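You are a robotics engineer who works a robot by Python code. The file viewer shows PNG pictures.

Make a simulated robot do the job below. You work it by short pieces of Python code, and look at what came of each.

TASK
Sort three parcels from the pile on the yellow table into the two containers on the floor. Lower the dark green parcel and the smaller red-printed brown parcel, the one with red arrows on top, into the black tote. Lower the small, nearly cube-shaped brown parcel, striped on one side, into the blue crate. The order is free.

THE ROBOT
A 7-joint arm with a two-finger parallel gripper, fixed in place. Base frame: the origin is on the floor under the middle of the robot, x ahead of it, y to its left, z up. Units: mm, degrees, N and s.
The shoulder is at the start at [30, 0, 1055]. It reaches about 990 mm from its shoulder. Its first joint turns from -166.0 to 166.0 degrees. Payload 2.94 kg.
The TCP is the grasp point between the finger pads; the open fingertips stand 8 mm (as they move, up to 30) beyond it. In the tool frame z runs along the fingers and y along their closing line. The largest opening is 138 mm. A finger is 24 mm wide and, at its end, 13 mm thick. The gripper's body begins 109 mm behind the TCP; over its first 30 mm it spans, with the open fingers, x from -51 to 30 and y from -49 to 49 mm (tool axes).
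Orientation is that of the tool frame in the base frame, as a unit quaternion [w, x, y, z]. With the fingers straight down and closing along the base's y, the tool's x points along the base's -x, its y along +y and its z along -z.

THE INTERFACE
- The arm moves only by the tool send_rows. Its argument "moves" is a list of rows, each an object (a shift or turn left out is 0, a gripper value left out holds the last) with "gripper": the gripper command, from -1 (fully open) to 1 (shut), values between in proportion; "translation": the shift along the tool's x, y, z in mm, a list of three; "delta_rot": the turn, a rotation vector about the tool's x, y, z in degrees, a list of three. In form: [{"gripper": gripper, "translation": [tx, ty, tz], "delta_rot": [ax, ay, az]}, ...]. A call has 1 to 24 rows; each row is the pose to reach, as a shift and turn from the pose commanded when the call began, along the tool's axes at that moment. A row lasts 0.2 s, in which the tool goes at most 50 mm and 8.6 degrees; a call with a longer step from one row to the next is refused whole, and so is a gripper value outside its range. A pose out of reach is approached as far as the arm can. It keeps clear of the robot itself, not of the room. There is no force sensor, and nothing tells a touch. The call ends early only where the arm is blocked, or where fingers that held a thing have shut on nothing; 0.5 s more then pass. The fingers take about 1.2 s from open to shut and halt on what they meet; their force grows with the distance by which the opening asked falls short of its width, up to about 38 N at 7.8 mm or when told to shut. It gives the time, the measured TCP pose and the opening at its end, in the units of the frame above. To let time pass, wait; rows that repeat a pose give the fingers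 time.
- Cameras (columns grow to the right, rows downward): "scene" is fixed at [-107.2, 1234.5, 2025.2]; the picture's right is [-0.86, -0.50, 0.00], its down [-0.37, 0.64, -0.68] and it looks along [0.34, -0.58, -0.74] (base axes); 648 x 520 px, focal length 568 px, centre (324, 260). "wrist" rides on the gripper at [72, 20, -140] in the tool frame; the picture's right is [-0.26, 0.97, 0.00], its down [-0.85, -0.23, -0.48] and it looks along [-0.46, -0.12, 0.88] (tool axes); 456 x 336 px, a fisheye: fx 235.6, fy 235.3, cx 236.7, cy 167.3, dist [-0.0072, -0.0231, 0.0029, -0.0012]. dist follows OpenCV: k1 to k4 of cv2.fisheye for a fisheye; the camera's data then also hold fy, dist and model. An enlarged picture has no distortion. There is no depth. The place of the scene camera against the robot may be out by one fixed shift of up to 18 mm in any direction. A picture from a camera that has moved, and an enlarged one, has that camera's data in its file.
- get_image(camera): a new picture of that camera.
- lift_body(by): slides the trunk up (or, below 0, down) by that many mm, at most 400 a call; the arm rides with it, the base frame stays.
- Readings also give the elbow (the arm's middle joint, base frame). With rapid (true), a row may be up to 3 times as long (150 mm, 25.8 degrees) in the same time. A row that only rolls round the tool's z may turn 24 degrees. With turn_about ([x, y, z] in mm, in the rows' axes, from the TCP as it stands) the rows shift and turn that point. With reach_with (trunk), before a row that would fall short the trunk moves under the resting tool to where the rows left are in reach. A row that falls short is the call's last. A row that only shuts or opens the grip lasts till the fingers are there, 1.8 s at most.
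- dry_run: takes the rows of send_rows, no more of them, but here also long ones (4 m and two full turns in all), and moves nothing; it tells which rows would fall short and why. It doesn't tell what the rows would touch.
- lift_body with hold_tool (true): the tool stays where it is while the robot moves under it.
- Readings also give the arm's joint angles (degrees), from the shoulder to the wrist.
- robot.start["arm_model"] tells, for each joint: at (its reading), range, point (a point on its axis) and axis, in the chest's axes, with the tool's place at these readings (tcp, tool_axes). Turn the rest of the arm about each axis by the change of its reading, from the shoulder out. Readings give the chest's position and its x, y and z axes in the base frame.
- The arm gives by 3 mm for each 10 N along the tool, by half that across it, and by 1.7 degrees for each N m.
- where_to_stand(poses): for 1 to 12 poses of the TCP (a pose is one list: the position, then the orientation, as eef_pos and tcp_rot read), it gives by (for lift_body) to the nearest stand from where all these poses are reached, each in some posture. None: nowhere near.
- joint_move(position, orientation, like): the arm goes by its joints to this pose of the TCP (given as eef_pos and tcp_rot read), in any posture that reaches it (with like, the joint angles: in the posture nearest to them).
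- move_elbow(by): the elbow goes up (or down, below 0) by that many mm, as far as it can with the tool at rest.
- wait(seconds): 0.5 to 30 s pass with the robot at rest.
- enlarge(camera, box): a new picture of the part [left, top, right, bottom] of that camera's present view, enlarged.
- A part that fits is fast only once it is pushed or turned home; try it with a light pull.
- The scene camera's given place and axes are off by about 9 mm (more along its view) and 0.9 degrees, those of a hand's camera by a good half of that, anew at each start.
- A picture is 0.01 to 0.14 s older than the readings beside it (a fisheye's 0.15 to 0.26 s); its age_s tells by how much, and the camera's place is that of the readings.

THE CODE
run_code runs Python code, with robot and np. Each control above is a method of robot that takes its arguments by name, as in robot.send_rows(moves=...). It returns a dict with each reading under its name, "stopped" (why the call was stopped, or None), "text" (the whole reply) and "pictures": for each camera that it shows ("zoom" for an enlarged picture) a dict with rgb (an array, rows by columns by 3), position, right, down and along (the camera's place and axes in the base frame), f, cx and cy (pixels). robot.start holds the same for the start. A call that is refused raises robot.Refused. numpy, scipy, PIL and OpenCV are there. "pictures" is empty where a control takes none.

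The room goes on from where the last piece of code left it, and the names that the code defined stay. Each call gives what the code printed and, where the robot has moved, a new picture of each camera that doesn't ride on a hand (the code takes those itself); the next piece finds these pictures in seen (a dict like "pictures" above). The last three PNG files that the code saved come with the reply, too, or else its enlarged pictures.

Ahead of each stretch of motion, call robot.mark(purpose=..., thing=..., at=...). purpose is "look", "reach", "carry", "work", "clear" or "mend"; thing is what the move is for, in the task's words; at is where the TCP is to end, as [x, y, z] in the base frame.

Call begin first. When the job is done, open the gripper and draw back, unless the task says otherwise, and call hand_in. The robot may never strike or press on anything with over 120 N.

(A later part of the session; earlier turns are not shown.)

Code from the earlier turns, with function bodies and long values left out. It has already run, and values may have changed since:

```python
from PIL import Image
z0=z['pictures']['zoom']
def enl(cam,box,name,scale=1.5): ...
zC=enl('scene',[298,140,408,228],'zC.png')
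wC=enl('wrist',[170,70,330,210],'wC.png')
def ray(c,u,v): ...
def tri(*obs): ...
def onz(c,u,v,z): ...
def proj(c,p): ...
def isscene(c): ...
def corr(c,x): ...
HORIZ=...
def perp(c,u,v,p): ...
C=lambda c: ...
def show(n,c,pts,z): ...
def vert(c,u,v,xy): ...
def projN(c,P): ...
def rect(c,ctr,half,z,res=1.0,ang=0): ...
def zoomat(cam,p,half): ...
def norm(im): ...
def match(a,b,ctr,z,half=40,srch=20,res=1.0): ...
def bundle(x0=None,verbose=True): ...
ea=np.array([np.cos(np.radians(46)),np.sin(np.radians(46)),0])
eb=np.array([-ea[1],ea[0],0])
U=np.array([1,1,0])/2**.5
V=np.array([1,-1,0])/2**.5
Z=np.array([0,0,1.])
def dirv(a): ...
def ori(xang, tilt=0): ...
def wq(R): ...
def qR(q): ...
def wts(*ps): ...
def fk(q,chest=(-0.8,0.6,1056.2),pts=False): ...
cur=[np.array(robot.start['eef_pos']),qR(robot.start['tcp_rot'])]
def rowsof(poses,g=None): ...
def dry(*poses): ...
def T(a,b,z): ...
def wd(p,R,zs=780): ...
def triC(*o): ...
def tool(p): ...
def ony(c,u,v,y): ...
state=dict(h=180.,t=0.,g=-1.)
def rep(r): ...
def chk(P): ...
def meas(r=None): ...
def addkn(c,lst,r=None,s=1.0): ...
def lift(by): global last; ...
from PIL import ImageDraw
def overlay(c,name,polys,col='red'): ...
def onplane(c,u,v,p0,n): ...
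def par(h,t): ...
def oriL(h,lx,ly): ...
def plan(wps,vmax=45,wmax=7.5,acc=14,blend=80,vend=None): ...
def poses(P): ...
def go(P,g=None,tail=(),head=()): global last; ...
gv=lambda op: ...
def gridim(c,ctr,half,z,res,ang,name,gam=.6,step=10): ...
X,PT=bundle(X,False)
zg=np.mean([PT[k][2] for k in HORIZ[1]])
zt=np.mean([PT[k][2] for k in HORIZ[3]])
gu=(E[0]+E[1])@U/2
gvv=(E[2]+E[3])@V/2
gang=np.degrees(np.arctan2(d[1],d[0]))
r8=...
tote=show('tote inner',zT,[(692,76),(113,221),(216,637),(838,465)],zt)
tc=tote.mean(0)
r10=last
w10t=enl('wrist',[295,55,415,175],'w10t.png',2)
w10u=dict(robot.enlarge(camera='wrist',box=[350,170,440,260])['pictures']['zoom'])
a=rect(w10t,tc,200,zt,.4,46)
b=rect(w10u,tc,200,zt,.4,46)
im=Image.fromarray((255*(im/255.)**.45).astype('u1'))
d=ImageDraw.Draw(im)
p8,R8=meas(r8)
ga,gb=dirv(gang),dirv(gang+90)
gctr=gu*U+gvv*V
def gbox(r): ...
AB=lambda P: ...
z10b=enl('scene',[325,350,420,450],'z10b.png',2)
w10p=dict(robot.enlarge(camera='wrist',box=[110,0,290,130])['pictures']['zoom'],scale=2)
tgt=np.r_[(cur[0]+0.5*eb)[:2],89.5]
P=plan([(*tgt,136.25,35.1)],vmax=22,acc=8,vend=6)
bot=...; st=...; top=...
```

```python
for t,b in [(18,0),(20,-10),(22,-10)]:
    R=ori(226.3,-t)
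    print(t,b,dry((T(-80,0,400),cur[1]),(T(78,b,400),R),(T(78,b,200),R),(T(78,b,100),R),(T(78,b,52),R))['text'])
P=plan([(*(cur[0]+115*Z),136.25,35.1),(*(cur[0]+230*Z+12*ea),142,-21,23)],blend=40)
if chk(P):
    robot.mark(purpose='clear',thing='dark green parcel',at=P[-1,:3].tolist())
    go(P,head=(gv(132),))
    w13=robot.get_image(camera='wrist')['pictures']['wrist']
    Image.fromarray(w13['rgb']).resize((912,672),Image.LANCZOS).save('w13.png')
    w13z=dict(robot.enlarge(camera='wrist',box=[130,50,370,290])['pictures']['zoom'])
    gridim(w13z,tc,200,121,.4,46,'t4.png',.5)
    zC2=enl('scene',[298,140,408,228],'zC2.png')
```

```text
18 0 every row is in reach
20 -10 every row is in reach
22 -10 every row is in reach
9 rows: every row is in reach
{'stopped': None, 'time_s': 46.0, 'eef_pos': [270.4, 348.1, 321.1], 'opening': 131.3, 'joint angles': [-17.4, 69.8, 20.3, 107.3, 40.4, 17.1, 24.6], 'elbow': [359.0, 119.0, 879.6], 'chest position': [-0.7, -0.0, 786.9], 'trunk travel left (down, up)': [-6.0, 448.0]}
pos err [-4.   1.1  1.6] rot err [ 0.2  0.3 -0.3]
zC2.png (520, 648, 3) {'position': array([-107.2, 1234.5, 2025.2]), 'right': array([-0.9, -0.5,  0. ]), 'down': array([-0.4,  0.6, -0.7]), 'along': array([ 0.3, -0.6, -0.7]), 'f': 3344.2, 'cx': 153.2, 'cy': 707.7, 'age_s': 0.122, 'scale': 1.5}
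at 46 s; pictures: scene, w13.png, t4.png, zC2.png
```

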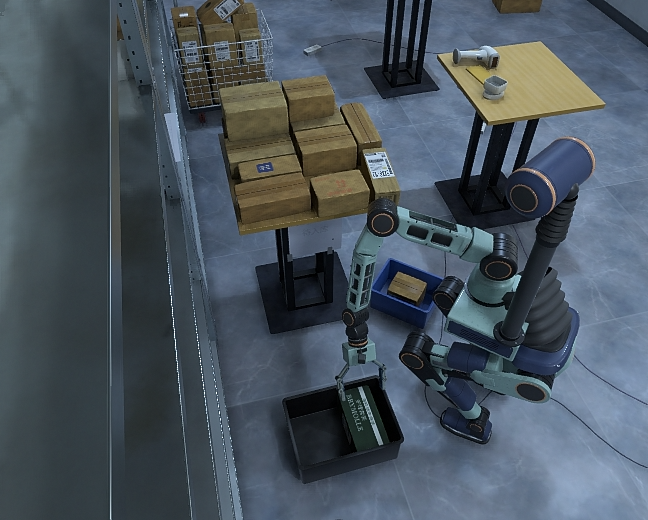

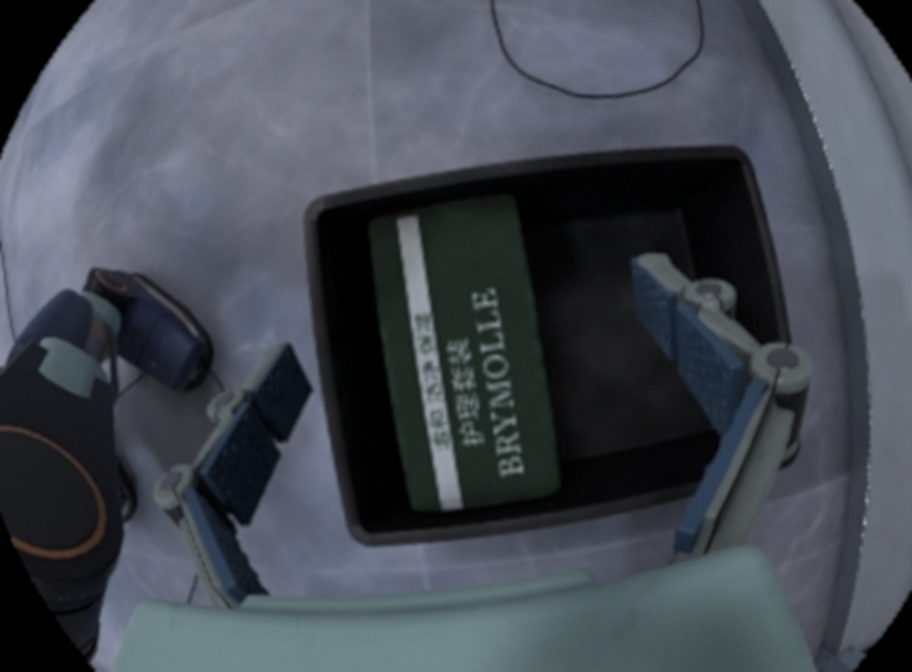

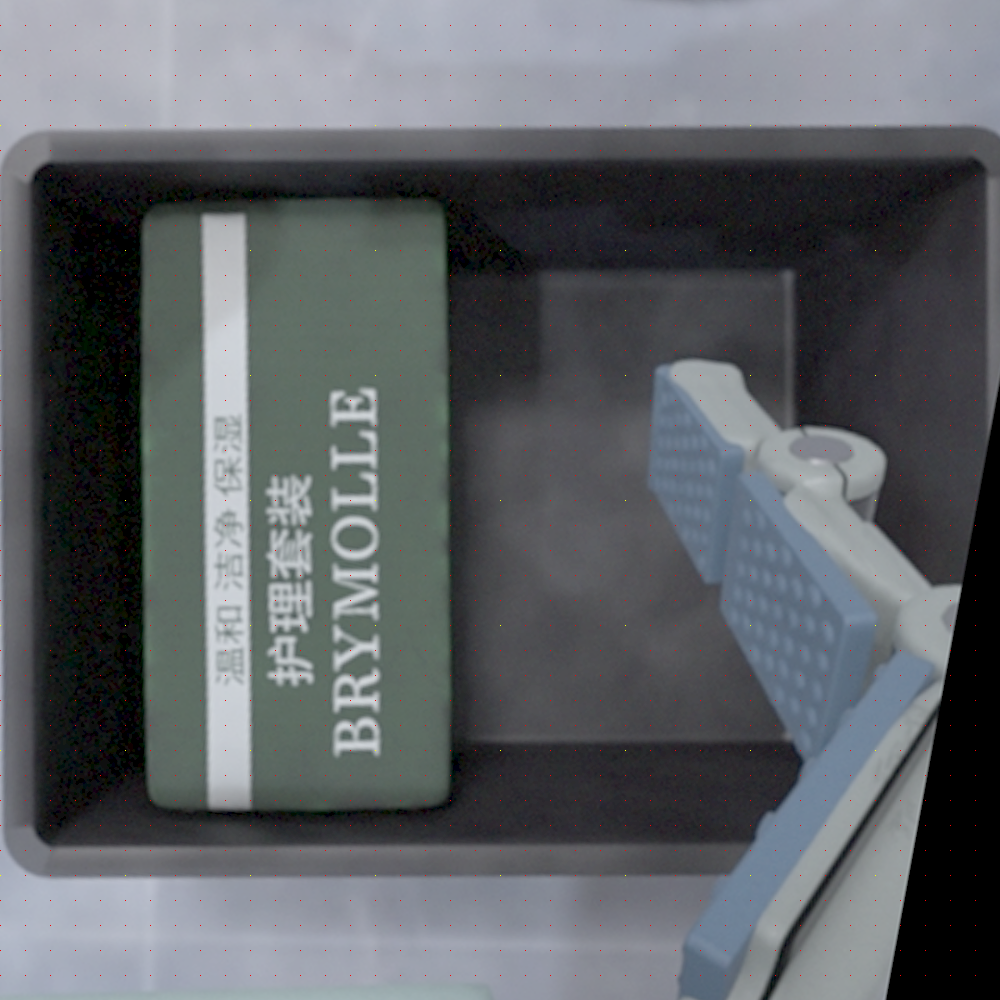

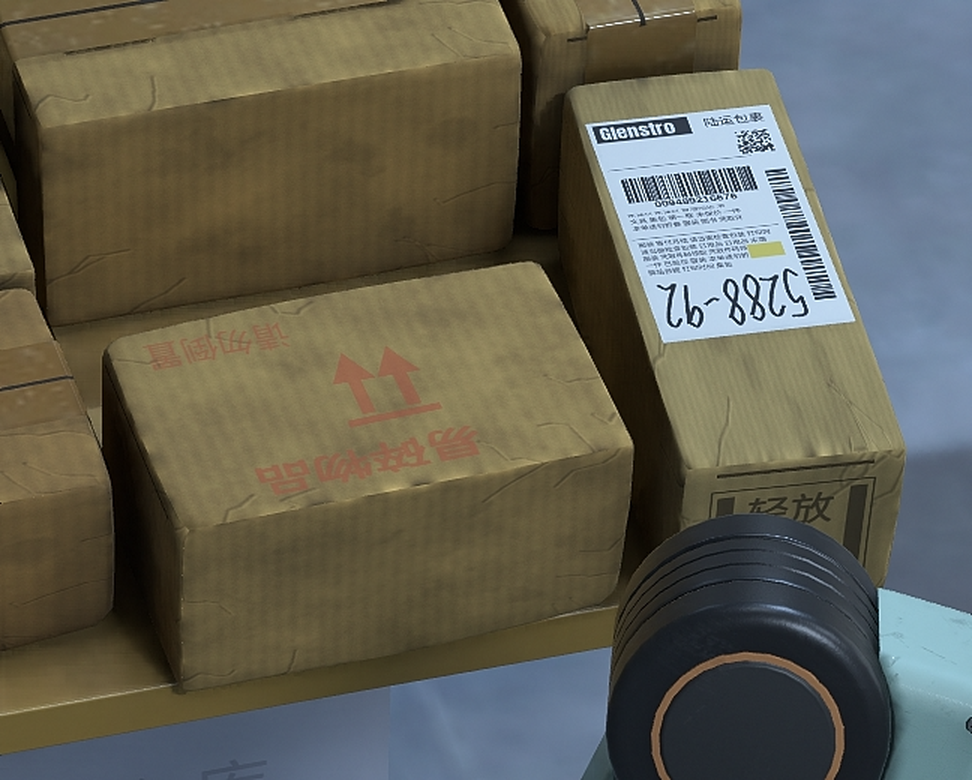

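```python
zr=np.mean([PT[k][2] for k in HORIZ[0]])
red=show('red',zC,[(185,532),(635,447),(539,258),(101,342)],zr-1)
redw=show('red w',wC,[(552,347),(228,160),(116,383),(425,532)],zr-1)
Gr=np.r_[((red.mean(0)+redw.mean(0))/2)[:2],zr-27];Rr=ori(226.6,-18);fz=Rr.apply([0,0,1])
pre=Gr-85*fz
P=plan([(375,275,905,200,4,15),(*(Gr-165*fz),226.6,-18),(*pre,226.6,-18)],blend=[200,60],vmax=48,wmax=8)
print(np.c_[P[:,:3]@U,P[:,:3]@V,P[:,2:4]])
if chk(P):
    robot.mark(purpose='reach',thing='smaller red-printed brown parcel',at=Gr.tolist())
    go(P,g=[state['g']]*3+[-1]*(len(P)-3))
    r14=last
    w14=robot.get_image(camera='wrist')['pictures']['wrist']
    Image.fromarray(w14['rgb']).resize((912,672),Image.LANCZOS).save('w14.png')
    w14z=dict(robot.enlarge(camera='wrist',box=[120,40,330,250])['pictures']['zoom'])
    gridim(w14z,Gr,120,zr-1,.3,46.6,'r1.png',.8)
```

```text
red z 801.7396909929053 [[604.0, 70.6], [485.9, -53.1], [568.2, -131.5], [685.9, -4.4]] ctr [586.  -29.6 801.7]
   len [171.  113.6 173.3 111. ] ang [-133.7  -43.6   47.2  137.6]
red w z 801.7396909929053 [[602.3, 68.5], [484.9, -52.8], [568.1, -131.6], [686.9, -6.2]] ctr [585.5 -30.5 801.7]
   len [168.7 114.6 172.7 112.8] ang [-134.1  -43.5   46.6  138.6]
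[[439.7 -49.6 327.6 142.8]
 [440.4 -45.1 349.2 144.9]
 [441.6 -37.8 384.3 148.4]
 [443.2 -28.2 430.6 153. ]
 [444.8 -18.5 476.9 157.6]
 [446.4  -8.9 523.2 162.2]
 [448.    0.8 569.6 166.8]
 [449.6  10.4 615.9 171.4]
 [451.2  20.1 662.2 175.9]
 [452.8  29.7 708.5 180.5]
 [453.5  42.  754.2 185.2]
 [452.   60.3 797.7 190.2]
 [447.7  85.8 837.2 195.2]
 [440.2 118.8 870.2 200.2]
 [429.9 157.8 894.6 204.9]
 [417.4 200.7 910.2 209. ]
 [403.5 245.2 918.  212.7]
 [389.1 290.1 921.6 215.9]
 [374.7 335.1 925.  219.2]
 [360.2 380.  928.4 222.5]
 [350.9 423.5 917.3 225.6]
 [357.4 436.2 885.5 226.6]
 [364.1 436.3 864.5 226.6]
 [366.7 436.2 856.6 226.6]]
24 rows: every row is in reach
{'stopped': None, 'time_s': 51.3, 'eef_pos': [562.6, -46.3, 857.1], 'opening': 138.1, 'joint angles': [8.9, 16.5, -5.1, 80.1, 17.8, 74.9, -63.7], 'elbow': [162.9, -24.3, 1125.2], 'chest position': [-0.7, -0.0, 786.9], 'trunk travel left (down, up)': [-6.0, 448.0]}
pos err [-5.1  2.9  0.5] rot err [ 0.2 -0.1 -0.1]
at 51 s; pictures: scene, w14.png, r1.png
```

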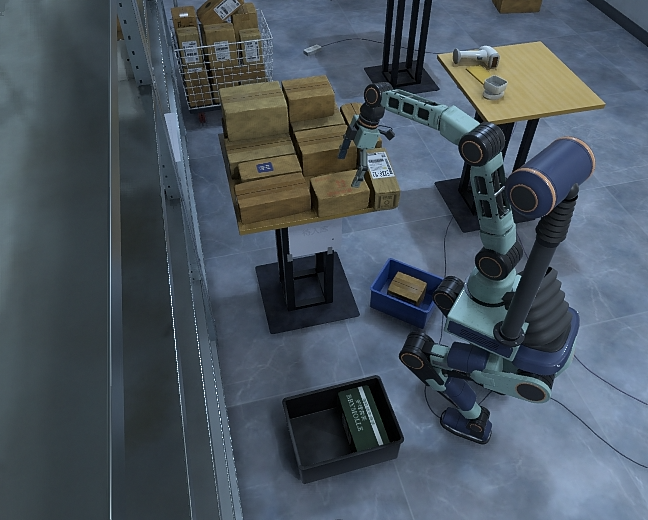

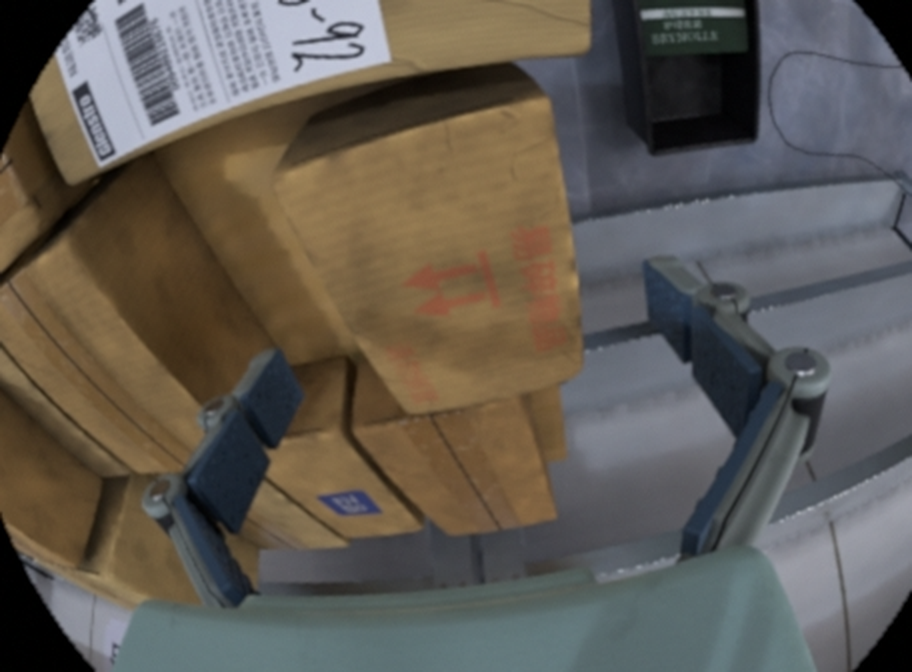

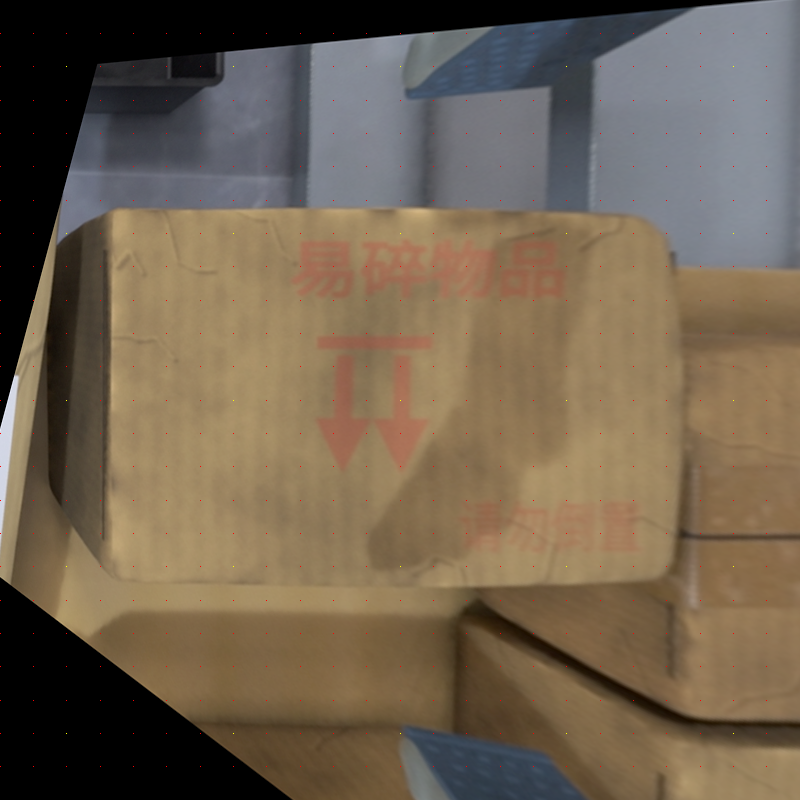

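```python
rctr=Gr*[1,1,0]+0.9*dirv(136.6)
cmd=rctr+Gr[2]*Z+[4.6,-2.4,-0.5]+1*dirv(46.6)
P=plan([(*cmd,226.6,-18)],vmax=30,acc=12,vend=10)
if chk(P):
    go(P,tail=(1,))
    r15=last
    w15=robot.get_image(camera='wrist')['pictures']['wrist']
    Image.fromarray(w15['rgb']).resize((912,672),Image.LANCZOS).save('w15.png')
    zC3=enl('scene',[298,140,408,228],'zC3.png')
```

```text
6 rows: every row is in reach
{'stopped': None, 'time_s': 53.9, 'eef_pos': [585.3, -29.5, 775.6], 'opening': 116.0, 'joint angles': [7.7, 21.3, -3.7, 86.8, 18.8, 63.2, -64.8], 'elbow': [190.6, -25.0, 1108.5], 'chest position': [-0.7, -0.0, 786.9], 'trunk travel left (down, up)': [-6.0, 448.0]}
pos err [-5.1  1.6  0.4] rot err [ 0.2 -0.2 -0.1]
zC3.png (520, 648, 3) {'position': array([-107.2, 1234.5, 2025.2]), 'right': array([-0.9, -0.5,  0. ]), 'down': array([-0.4,  0.6, -0.7]), 'along': array([ 0.3, -0.6, -0.7]), 'f': 3344.2, 'cx': 153.2, 'cy': 707.7, 'age_s': 0.103, 'scale': 1.5}
at 54 s; pictures: scene, w15.png, zC3.png
```

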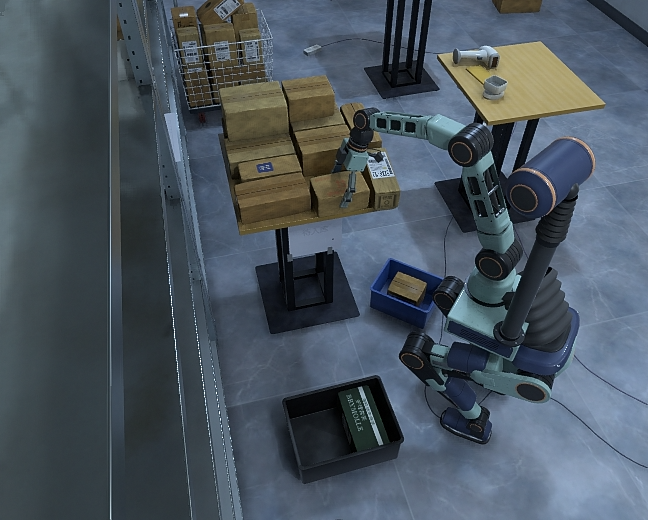

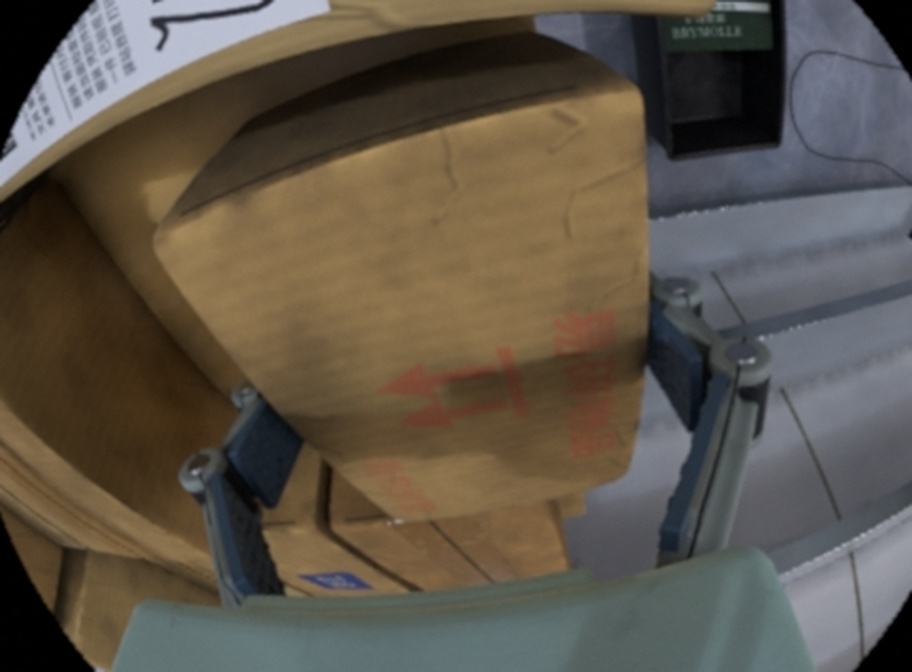

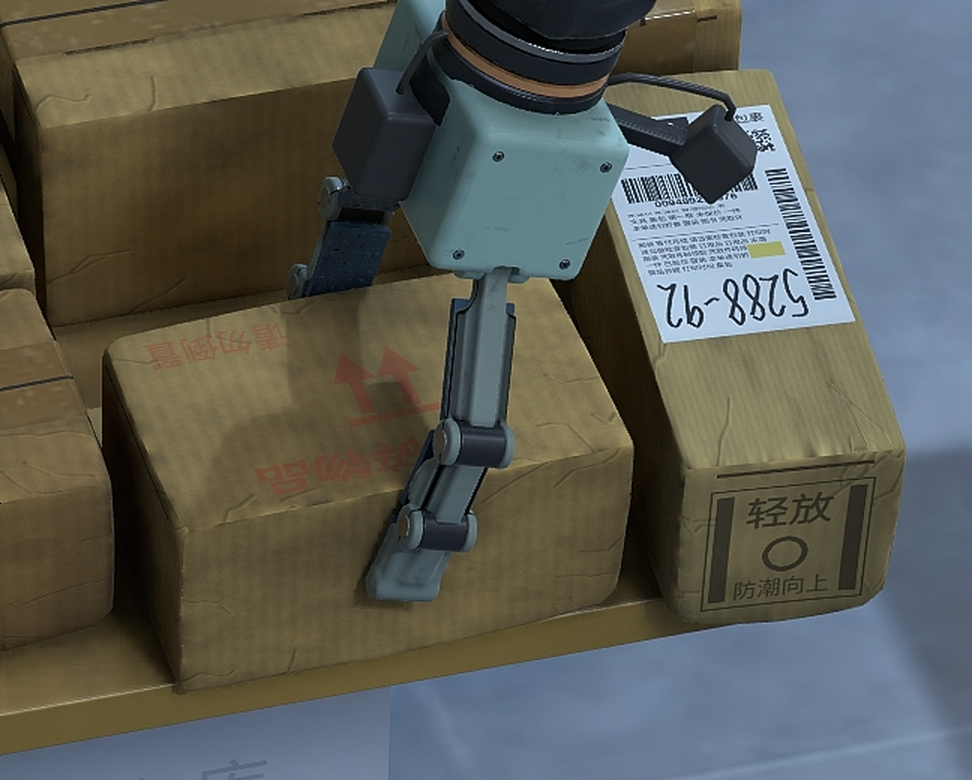

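```python
p15,R15=meas(r15)
def rbox(r):
    p,R=meas(r);f=lambda q:p+R.apply(R15.inv().apply(q-p15))
    return [np.array([f(rctr+sa*87.5*dirv(46.6)+sb*58*dirv(136.6)+z*Z) for sa,sb in [(1,1),(1,-1),(-1,-1),(-1,1)]]) for z in (zr,722)]
tg=T(78,-2,222)+[3.5,-1.3,0]
P=plan([(*(cur[0]+75*Z-8*V),226.6,-18),(*(cur[0]+75*Z-260*V+6*U),226.5,-18),(*tg[:2],520,226.3,-18),(*tg,226.3,-18)],blend=[45,110,140],vmax=47,vend=11)
print(np.c_[P[:,:3]@U,P[:,:3]@V,P[:,2]])
if chk(P):
    robot.mark(purpose='carry',thing='smaller red-printed brown parcel',at=T(78,-2,59).tolist())
    go(P)
    r16=last
    top,bot=rbox(r16);print(AB(bot))
    w16=robot.get_image(camera='wrist')['pictures']['wrist']
    Image.fromarray(w16['rgb']).resize((912,672),Image.LANCZOS).save('w16.png')
    z16=enl('scene',[270,365,420,490],'z16.png')
    overlay(z16,'z16.png',[top,bot,bot*[1,1,0]+150*Z])
```

```text
[[395.5 438.6 783.4]
 [395.5 436.3 805.1]
 [395.7 423.2 837.3]
 [396.7 380.8 850.2]
 [397.8 335.  850.2]
 [398.8 289.3 850.2]
 [402.1 243.9 846.3]
 [410.  200.8 833.6]
 [422.9 162.9 811.6]
 [439.7 132.3 782.2]
 [458.6 107.7 748.5]
 [477.6  83.7 714.5]
 [496.7  59.7 680.6]
 [515.8  35.7 646.6]
 [534.7  11.9 612.4]
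 [551.7  -9.4 575.6]
 [565.6 -27.  535.7]
 [576.1 -40.2 493.3]
 [583.1 -48.9 448.9]
 [586.4 -53.2 403.5]
 [586.9 -53.7 357.7]
 [586.9 -53.7 312. ]
 [586.9 -53.7 273.4]
 [586.9 -53.7 245.6]
 [586.9 -53.7 228.4]
 [586.9 -53.7 222. ]]
Traceback (most recent call last):
  File "code38", line 8, in <module>
    if chk(P):
       ~~~^^^
  File "code18", line 37, in chk
    t=dry(*poses(P))['text'];print(len(P),'rows:',t);return t.startswith('every')
      ~~~^^^^^^^^^^^
  File "code15", line 23, in dry
    r=robot.dry_run(moves=rowsof(poses));return r
Refused: the rows must be a list of 1 to 24 entries
at 54 s; pictures: none, as the robot has not moved
```

```python
P=plan([(*(cur[0]+62*Z-8*V),226.6,-18),(*(cur[0]+62*Z-240*V+6*U),226.5,-18),(*tg[:2],390,226.3,-18),(*tg,226.3,-18)],blend=[42,110,115],vmax=48,vend=12)
print(np.c_[P[:,:3]@U,P[:,:3]@V,P[:,2]][:12])
if chk(P):
    robot.mark(purpose='carry',thing='smaller red-printed brown parcel',at=T(78,-2,59).tolist())
    go(P)
    r16=last
    top,bot=rbox(r16);print(AB(bot))
    w16=robot.get_image(camera='wrist')['pictures']['wrist']
    Image.fromarray(w16['rgb']).resize((912,672),Image.LANCZOS).save('w16.png')
    z16=enl('scene',[270,365,420,490],'z16.png')
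    overlay(z16,'z16.png',[top,bot])
```

```text
[[395.5 438.4 783.4]
 [395.5 435.  805.2]
 [395.9 413.7 832.5]
 [397.1 367.2 837.2]
 [398.3 320.  837.2]
 [400.7 273.  834.5]
 [407.  228.1 821.6]
 [417.7 189.3 797.4]
 [431.8 159.2 764.1]
 [447.6 136.4 725.9]
 [463.6 114.6 687.2]
 [479.7  92.7 648.6]]
24 rows: every row is in reach
{'stopped': None, 'time_s': 60.0, 'eef_pos': [373.1, 453.7, 220.8], 'opening': 116.0, 'joint angles': [-55.4, 80.8, -1.5, 84.2, 24.7, -3.2, -15.9], 'elbow': [236.4, 293.6, 808.5], 'chest position': [0.5, 0.6, 785.6], 'trunk travel left (down, up)': [-6.0, 448.0]}
pos err [-3.9  0.8 -1.2] rot err [-0.  -0.2  0.1]
[[164.1  56.6 166.7]
 [165.  -59.4 167. ]
 [-10.  -60.7 167.7]
 [-10.9  55.3 167.4]]
z16.png (520, 648, 3) {'position': array([-107.2, 1234.5, 2025.2]), 'right': array([-0.9, -0.5,  0. ]), 'down': array([-0.4,  0.6, -0.7]), 'along': array([ 0.3, -0.6, -0.7]), 'f': 2361.5, 'cx': 236.6, 'cy': -436.8, 'age_s': 0.115, 'scale': 1.5}
at 60 s; pictures: scene, w16.png, z16.png
```

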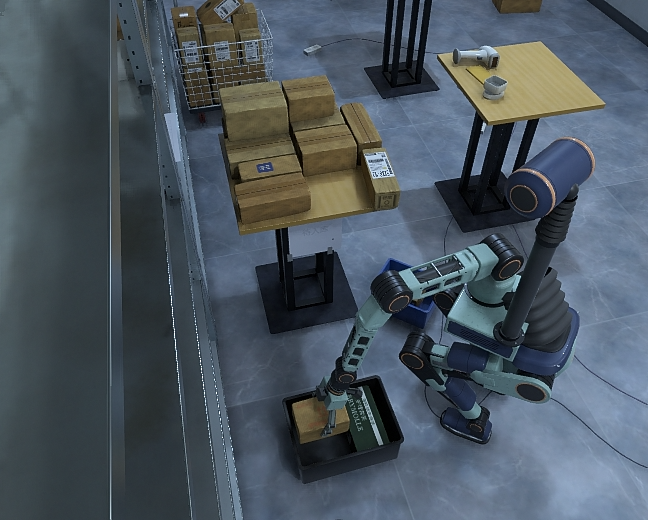

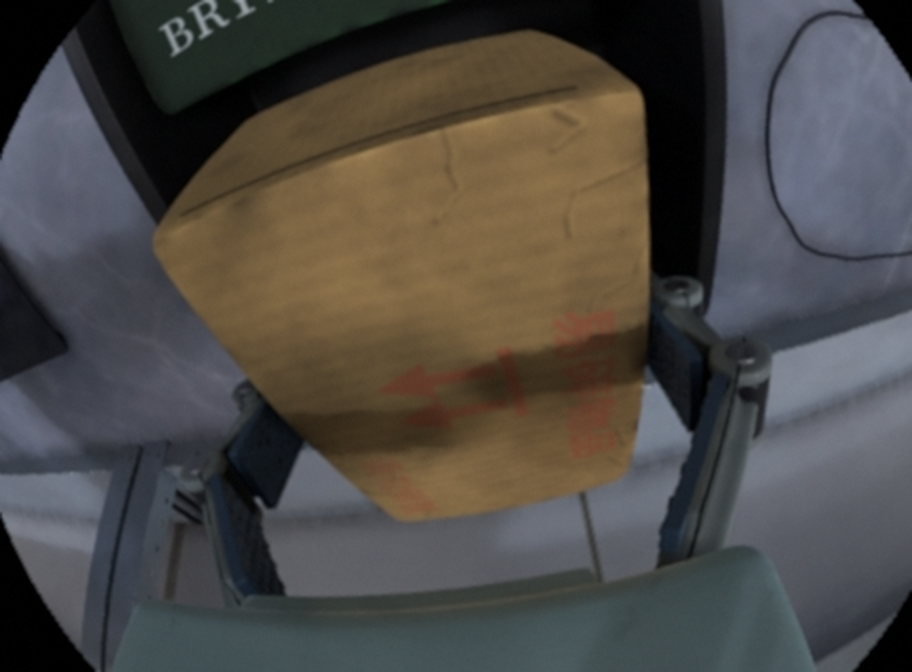

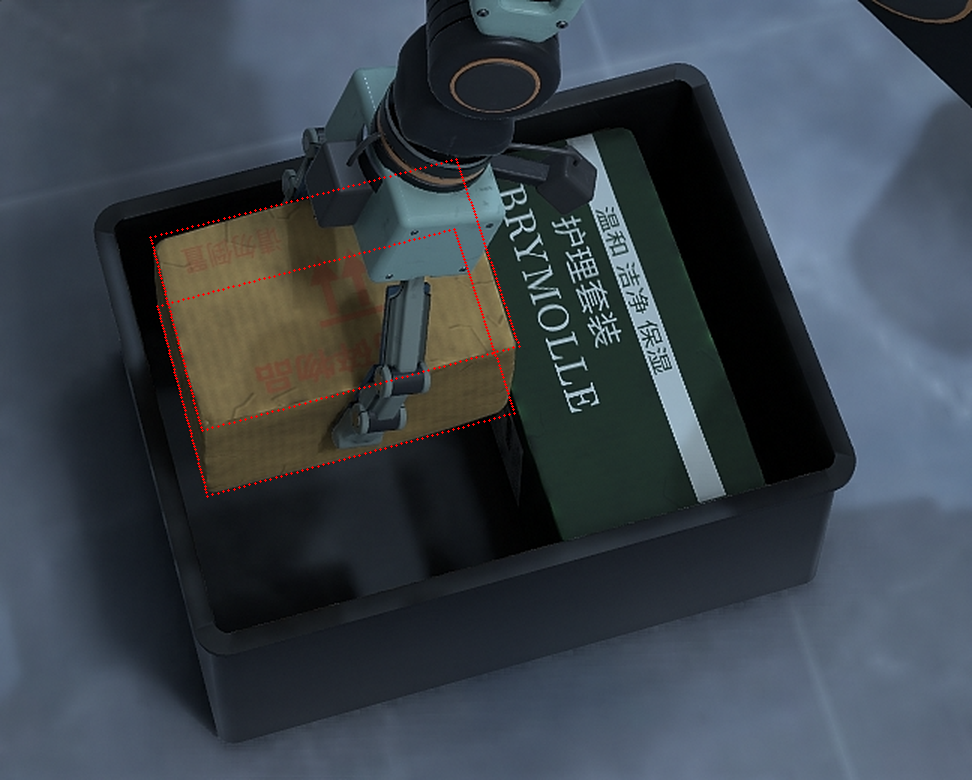

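```python
tgt=np.r_[(cur[0]+1.0*ea)[:2],57.5]
P=plan([(*tgt,226.2,-18.1)],vmax=28,acc=10,vend=6)
if chk(P):
    go(P)
    r17=last
    top,bot=rbox(r17);print(AB(bot))
    w17=robot.get_image(camera='wrist')['pictures']['wrist']
    Image.fromarray(w17['rgb']).resize((912,672),Image.LANCZOS).save('w17.png')
    z17=enl('scene',[270,365,420,490],'z17.png')
```

```text
10 rows: every row is in reach
{'stopped': None, 'time_s': 62.5, 'eef_pos': [374.1, 454.6, 59.2], 'opening': 116.0, 'joint angles': [-58.0, 110.1, -6.8, 48.8, 27.0, 3.8, -11.6], 'elbow': [208.0, 272.2, 630.2], 'chest position': [0.3, 0.4, 785.7], 'trunk travel left (down, up)': [-6.0, 448.0]}
pos err [-3.6  0.9  1.7] rot err [ 0.1 -0.1 -0. ]
[[165.8  56.3   5.5]
 [166.3 -59.7   5.6]
 [ -8.7 -60.4   5.7]
 [ -9.2  55.6   5.6]]
z17.png (520, 648, 3) {'position': array([-107.2, 1234.5, 2025.2]), 'right': array([-0.9, -0.5,  0. ]), 'down': array([-0.4,  0.6, -0.7]), 'along': array([ 0.3, -0.6, -0.7]), 'f': 2361.5, 'cx': 236.6, 'cy': -436.8, 'age_s': 0.102, 'scale': 1.5}
at 62 s; pictures: scene, w17.png, z17.png
```

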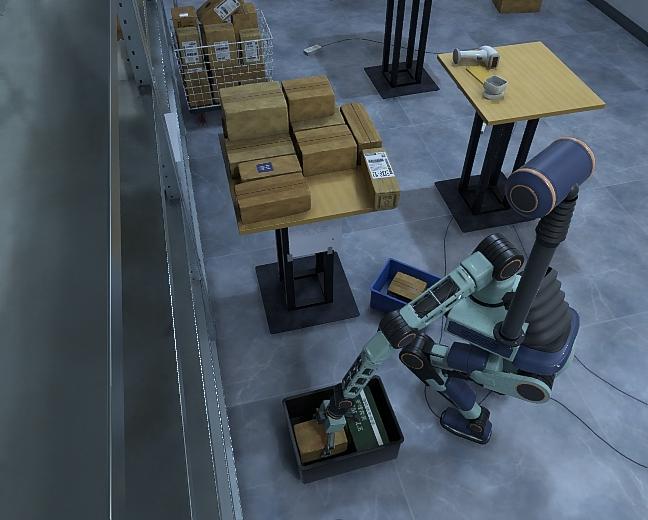

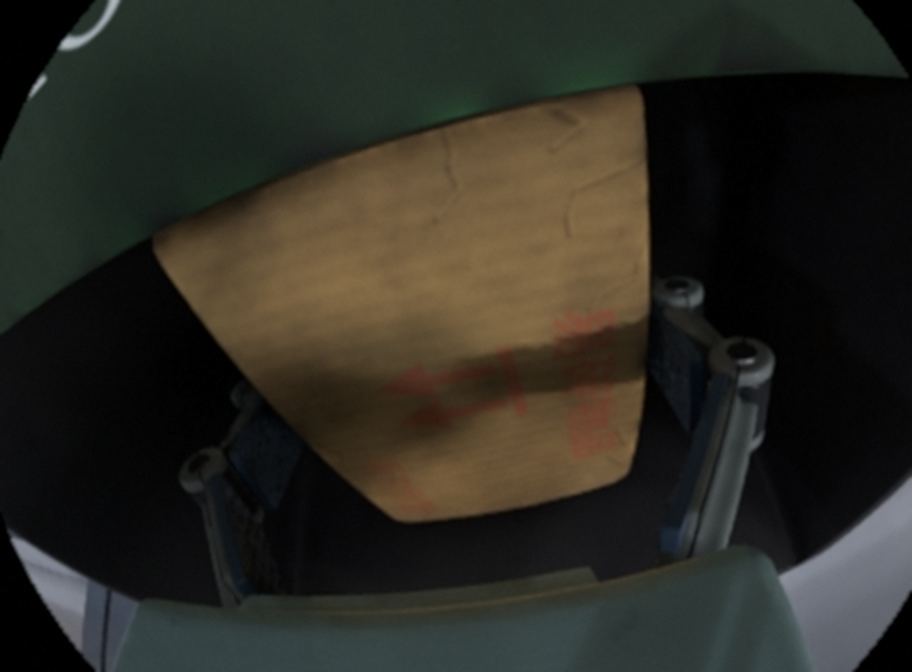

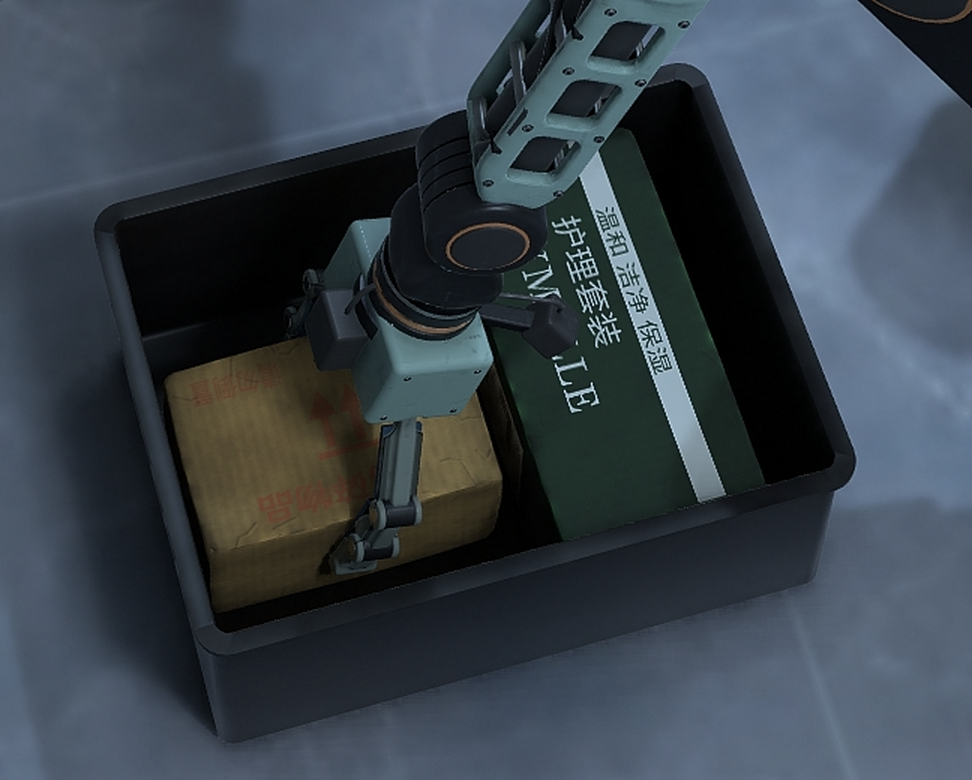

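```python
P=plan([(*(cur[0]+400*Z-25*ea),226.2,-18.1)])
if chk(P):
    robot.mark(purpose='clear',thing='smaller red-printed brown parcel',at=P[-1,:3].tolist())
    go(P,head=(-1,))
    ze=enl('scene',[260,240,480,495],'ze.png')
    zp=robot.enlarge(camera='scene',box=[205,60,415,250])['pictures']['zoom']
    Image.fromarray(np.hstack([zp['rgb'],(zp['rgb']//2+z0['rgb']//2)])).save('zp.png')
    w18=robot.get_image(camera='wrist')['pictures']['wrist']
    Image.fromarray(w18['rgb']).resize((912,672),Image.LANCZOS).save('w18.png')
```

```text
12 rows: every row is in reach
{'stopped': None, 'time_s': 65.7, 'eef_pos': [356.9, 437.5, 458.7], 'opening': 138.1, 'joint angles': [-63.1, 45.5, -10.4, 109.3, 27.4, 8.6, -15.6], 'elbow': [162.7, 247.1, 1014.4], 'chest position': [0.4, 0.5, 785.8], 'trunk travel left (down, up)': [-6.0, 448.0]}
pos err [-3.4  1.8  1.2] rot err [-0.  -0.  -0.2]
ze.png (520, 648, 3) {'position': array([-107.2, 1234.5, 2025.2]), 'right': array([-0.9, -0.5,  0. ]), 'down': array([-0.4,  0.6, -0.7]), 'along': array([ 0.3, -0.6, -0.7]), 'f': 1157.6, 'cx': 230.2, 'cy': 40.8, 'age_s': 0.125, 'scale': 1.5}
at 66 s; pictures: scene, ze.png, zp.png, w18.png
```

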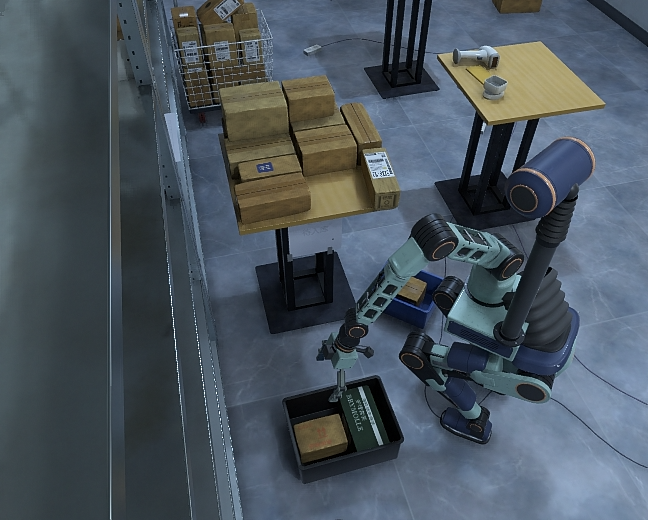

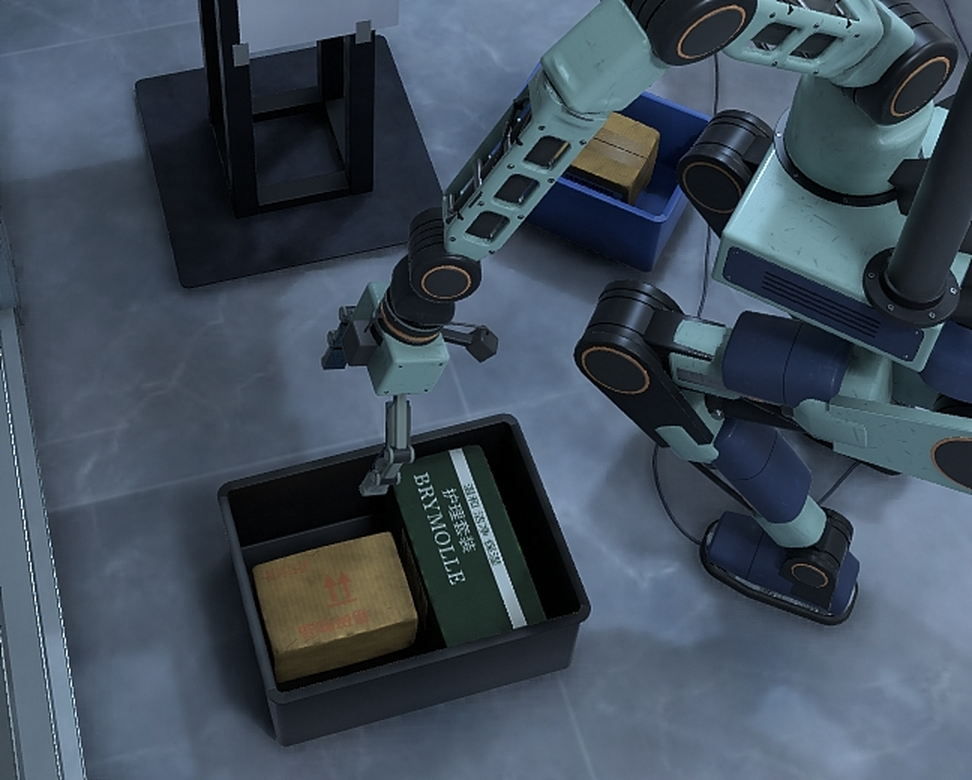

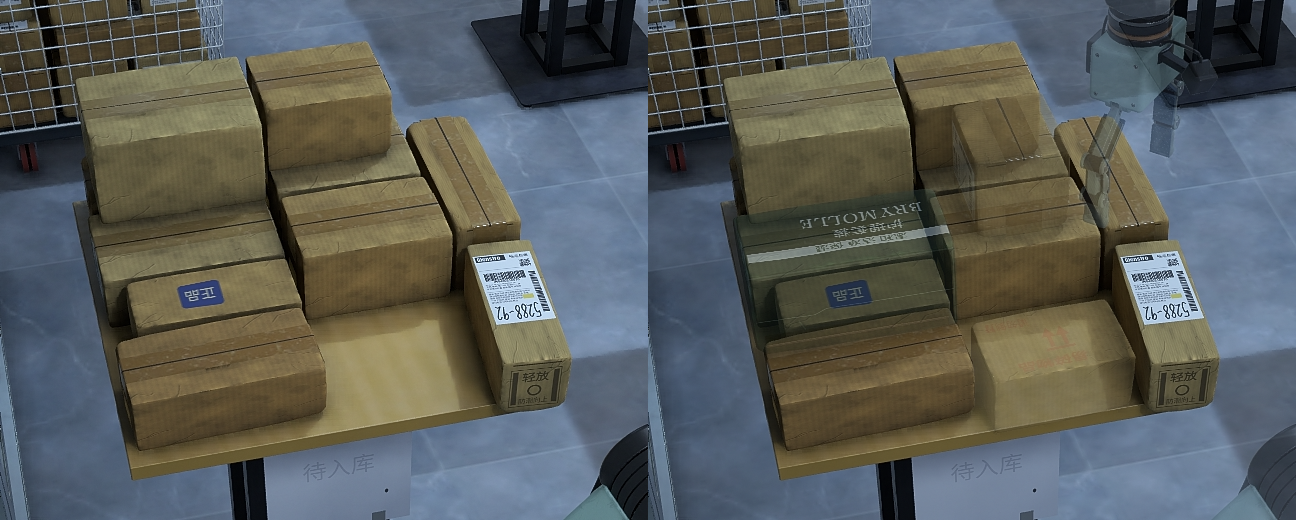

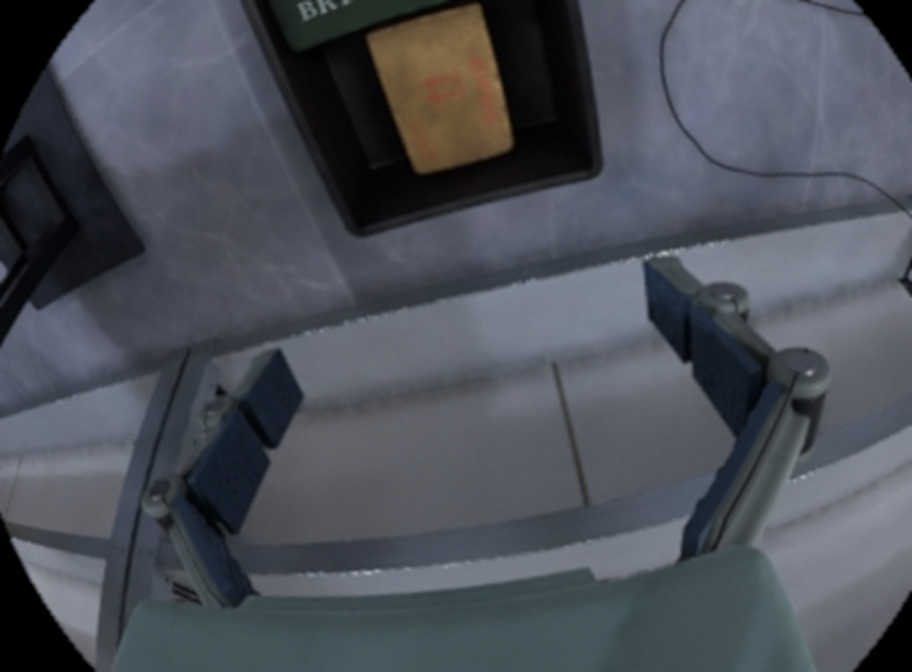

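Request:
hand_in()

```text
Handed in.
```

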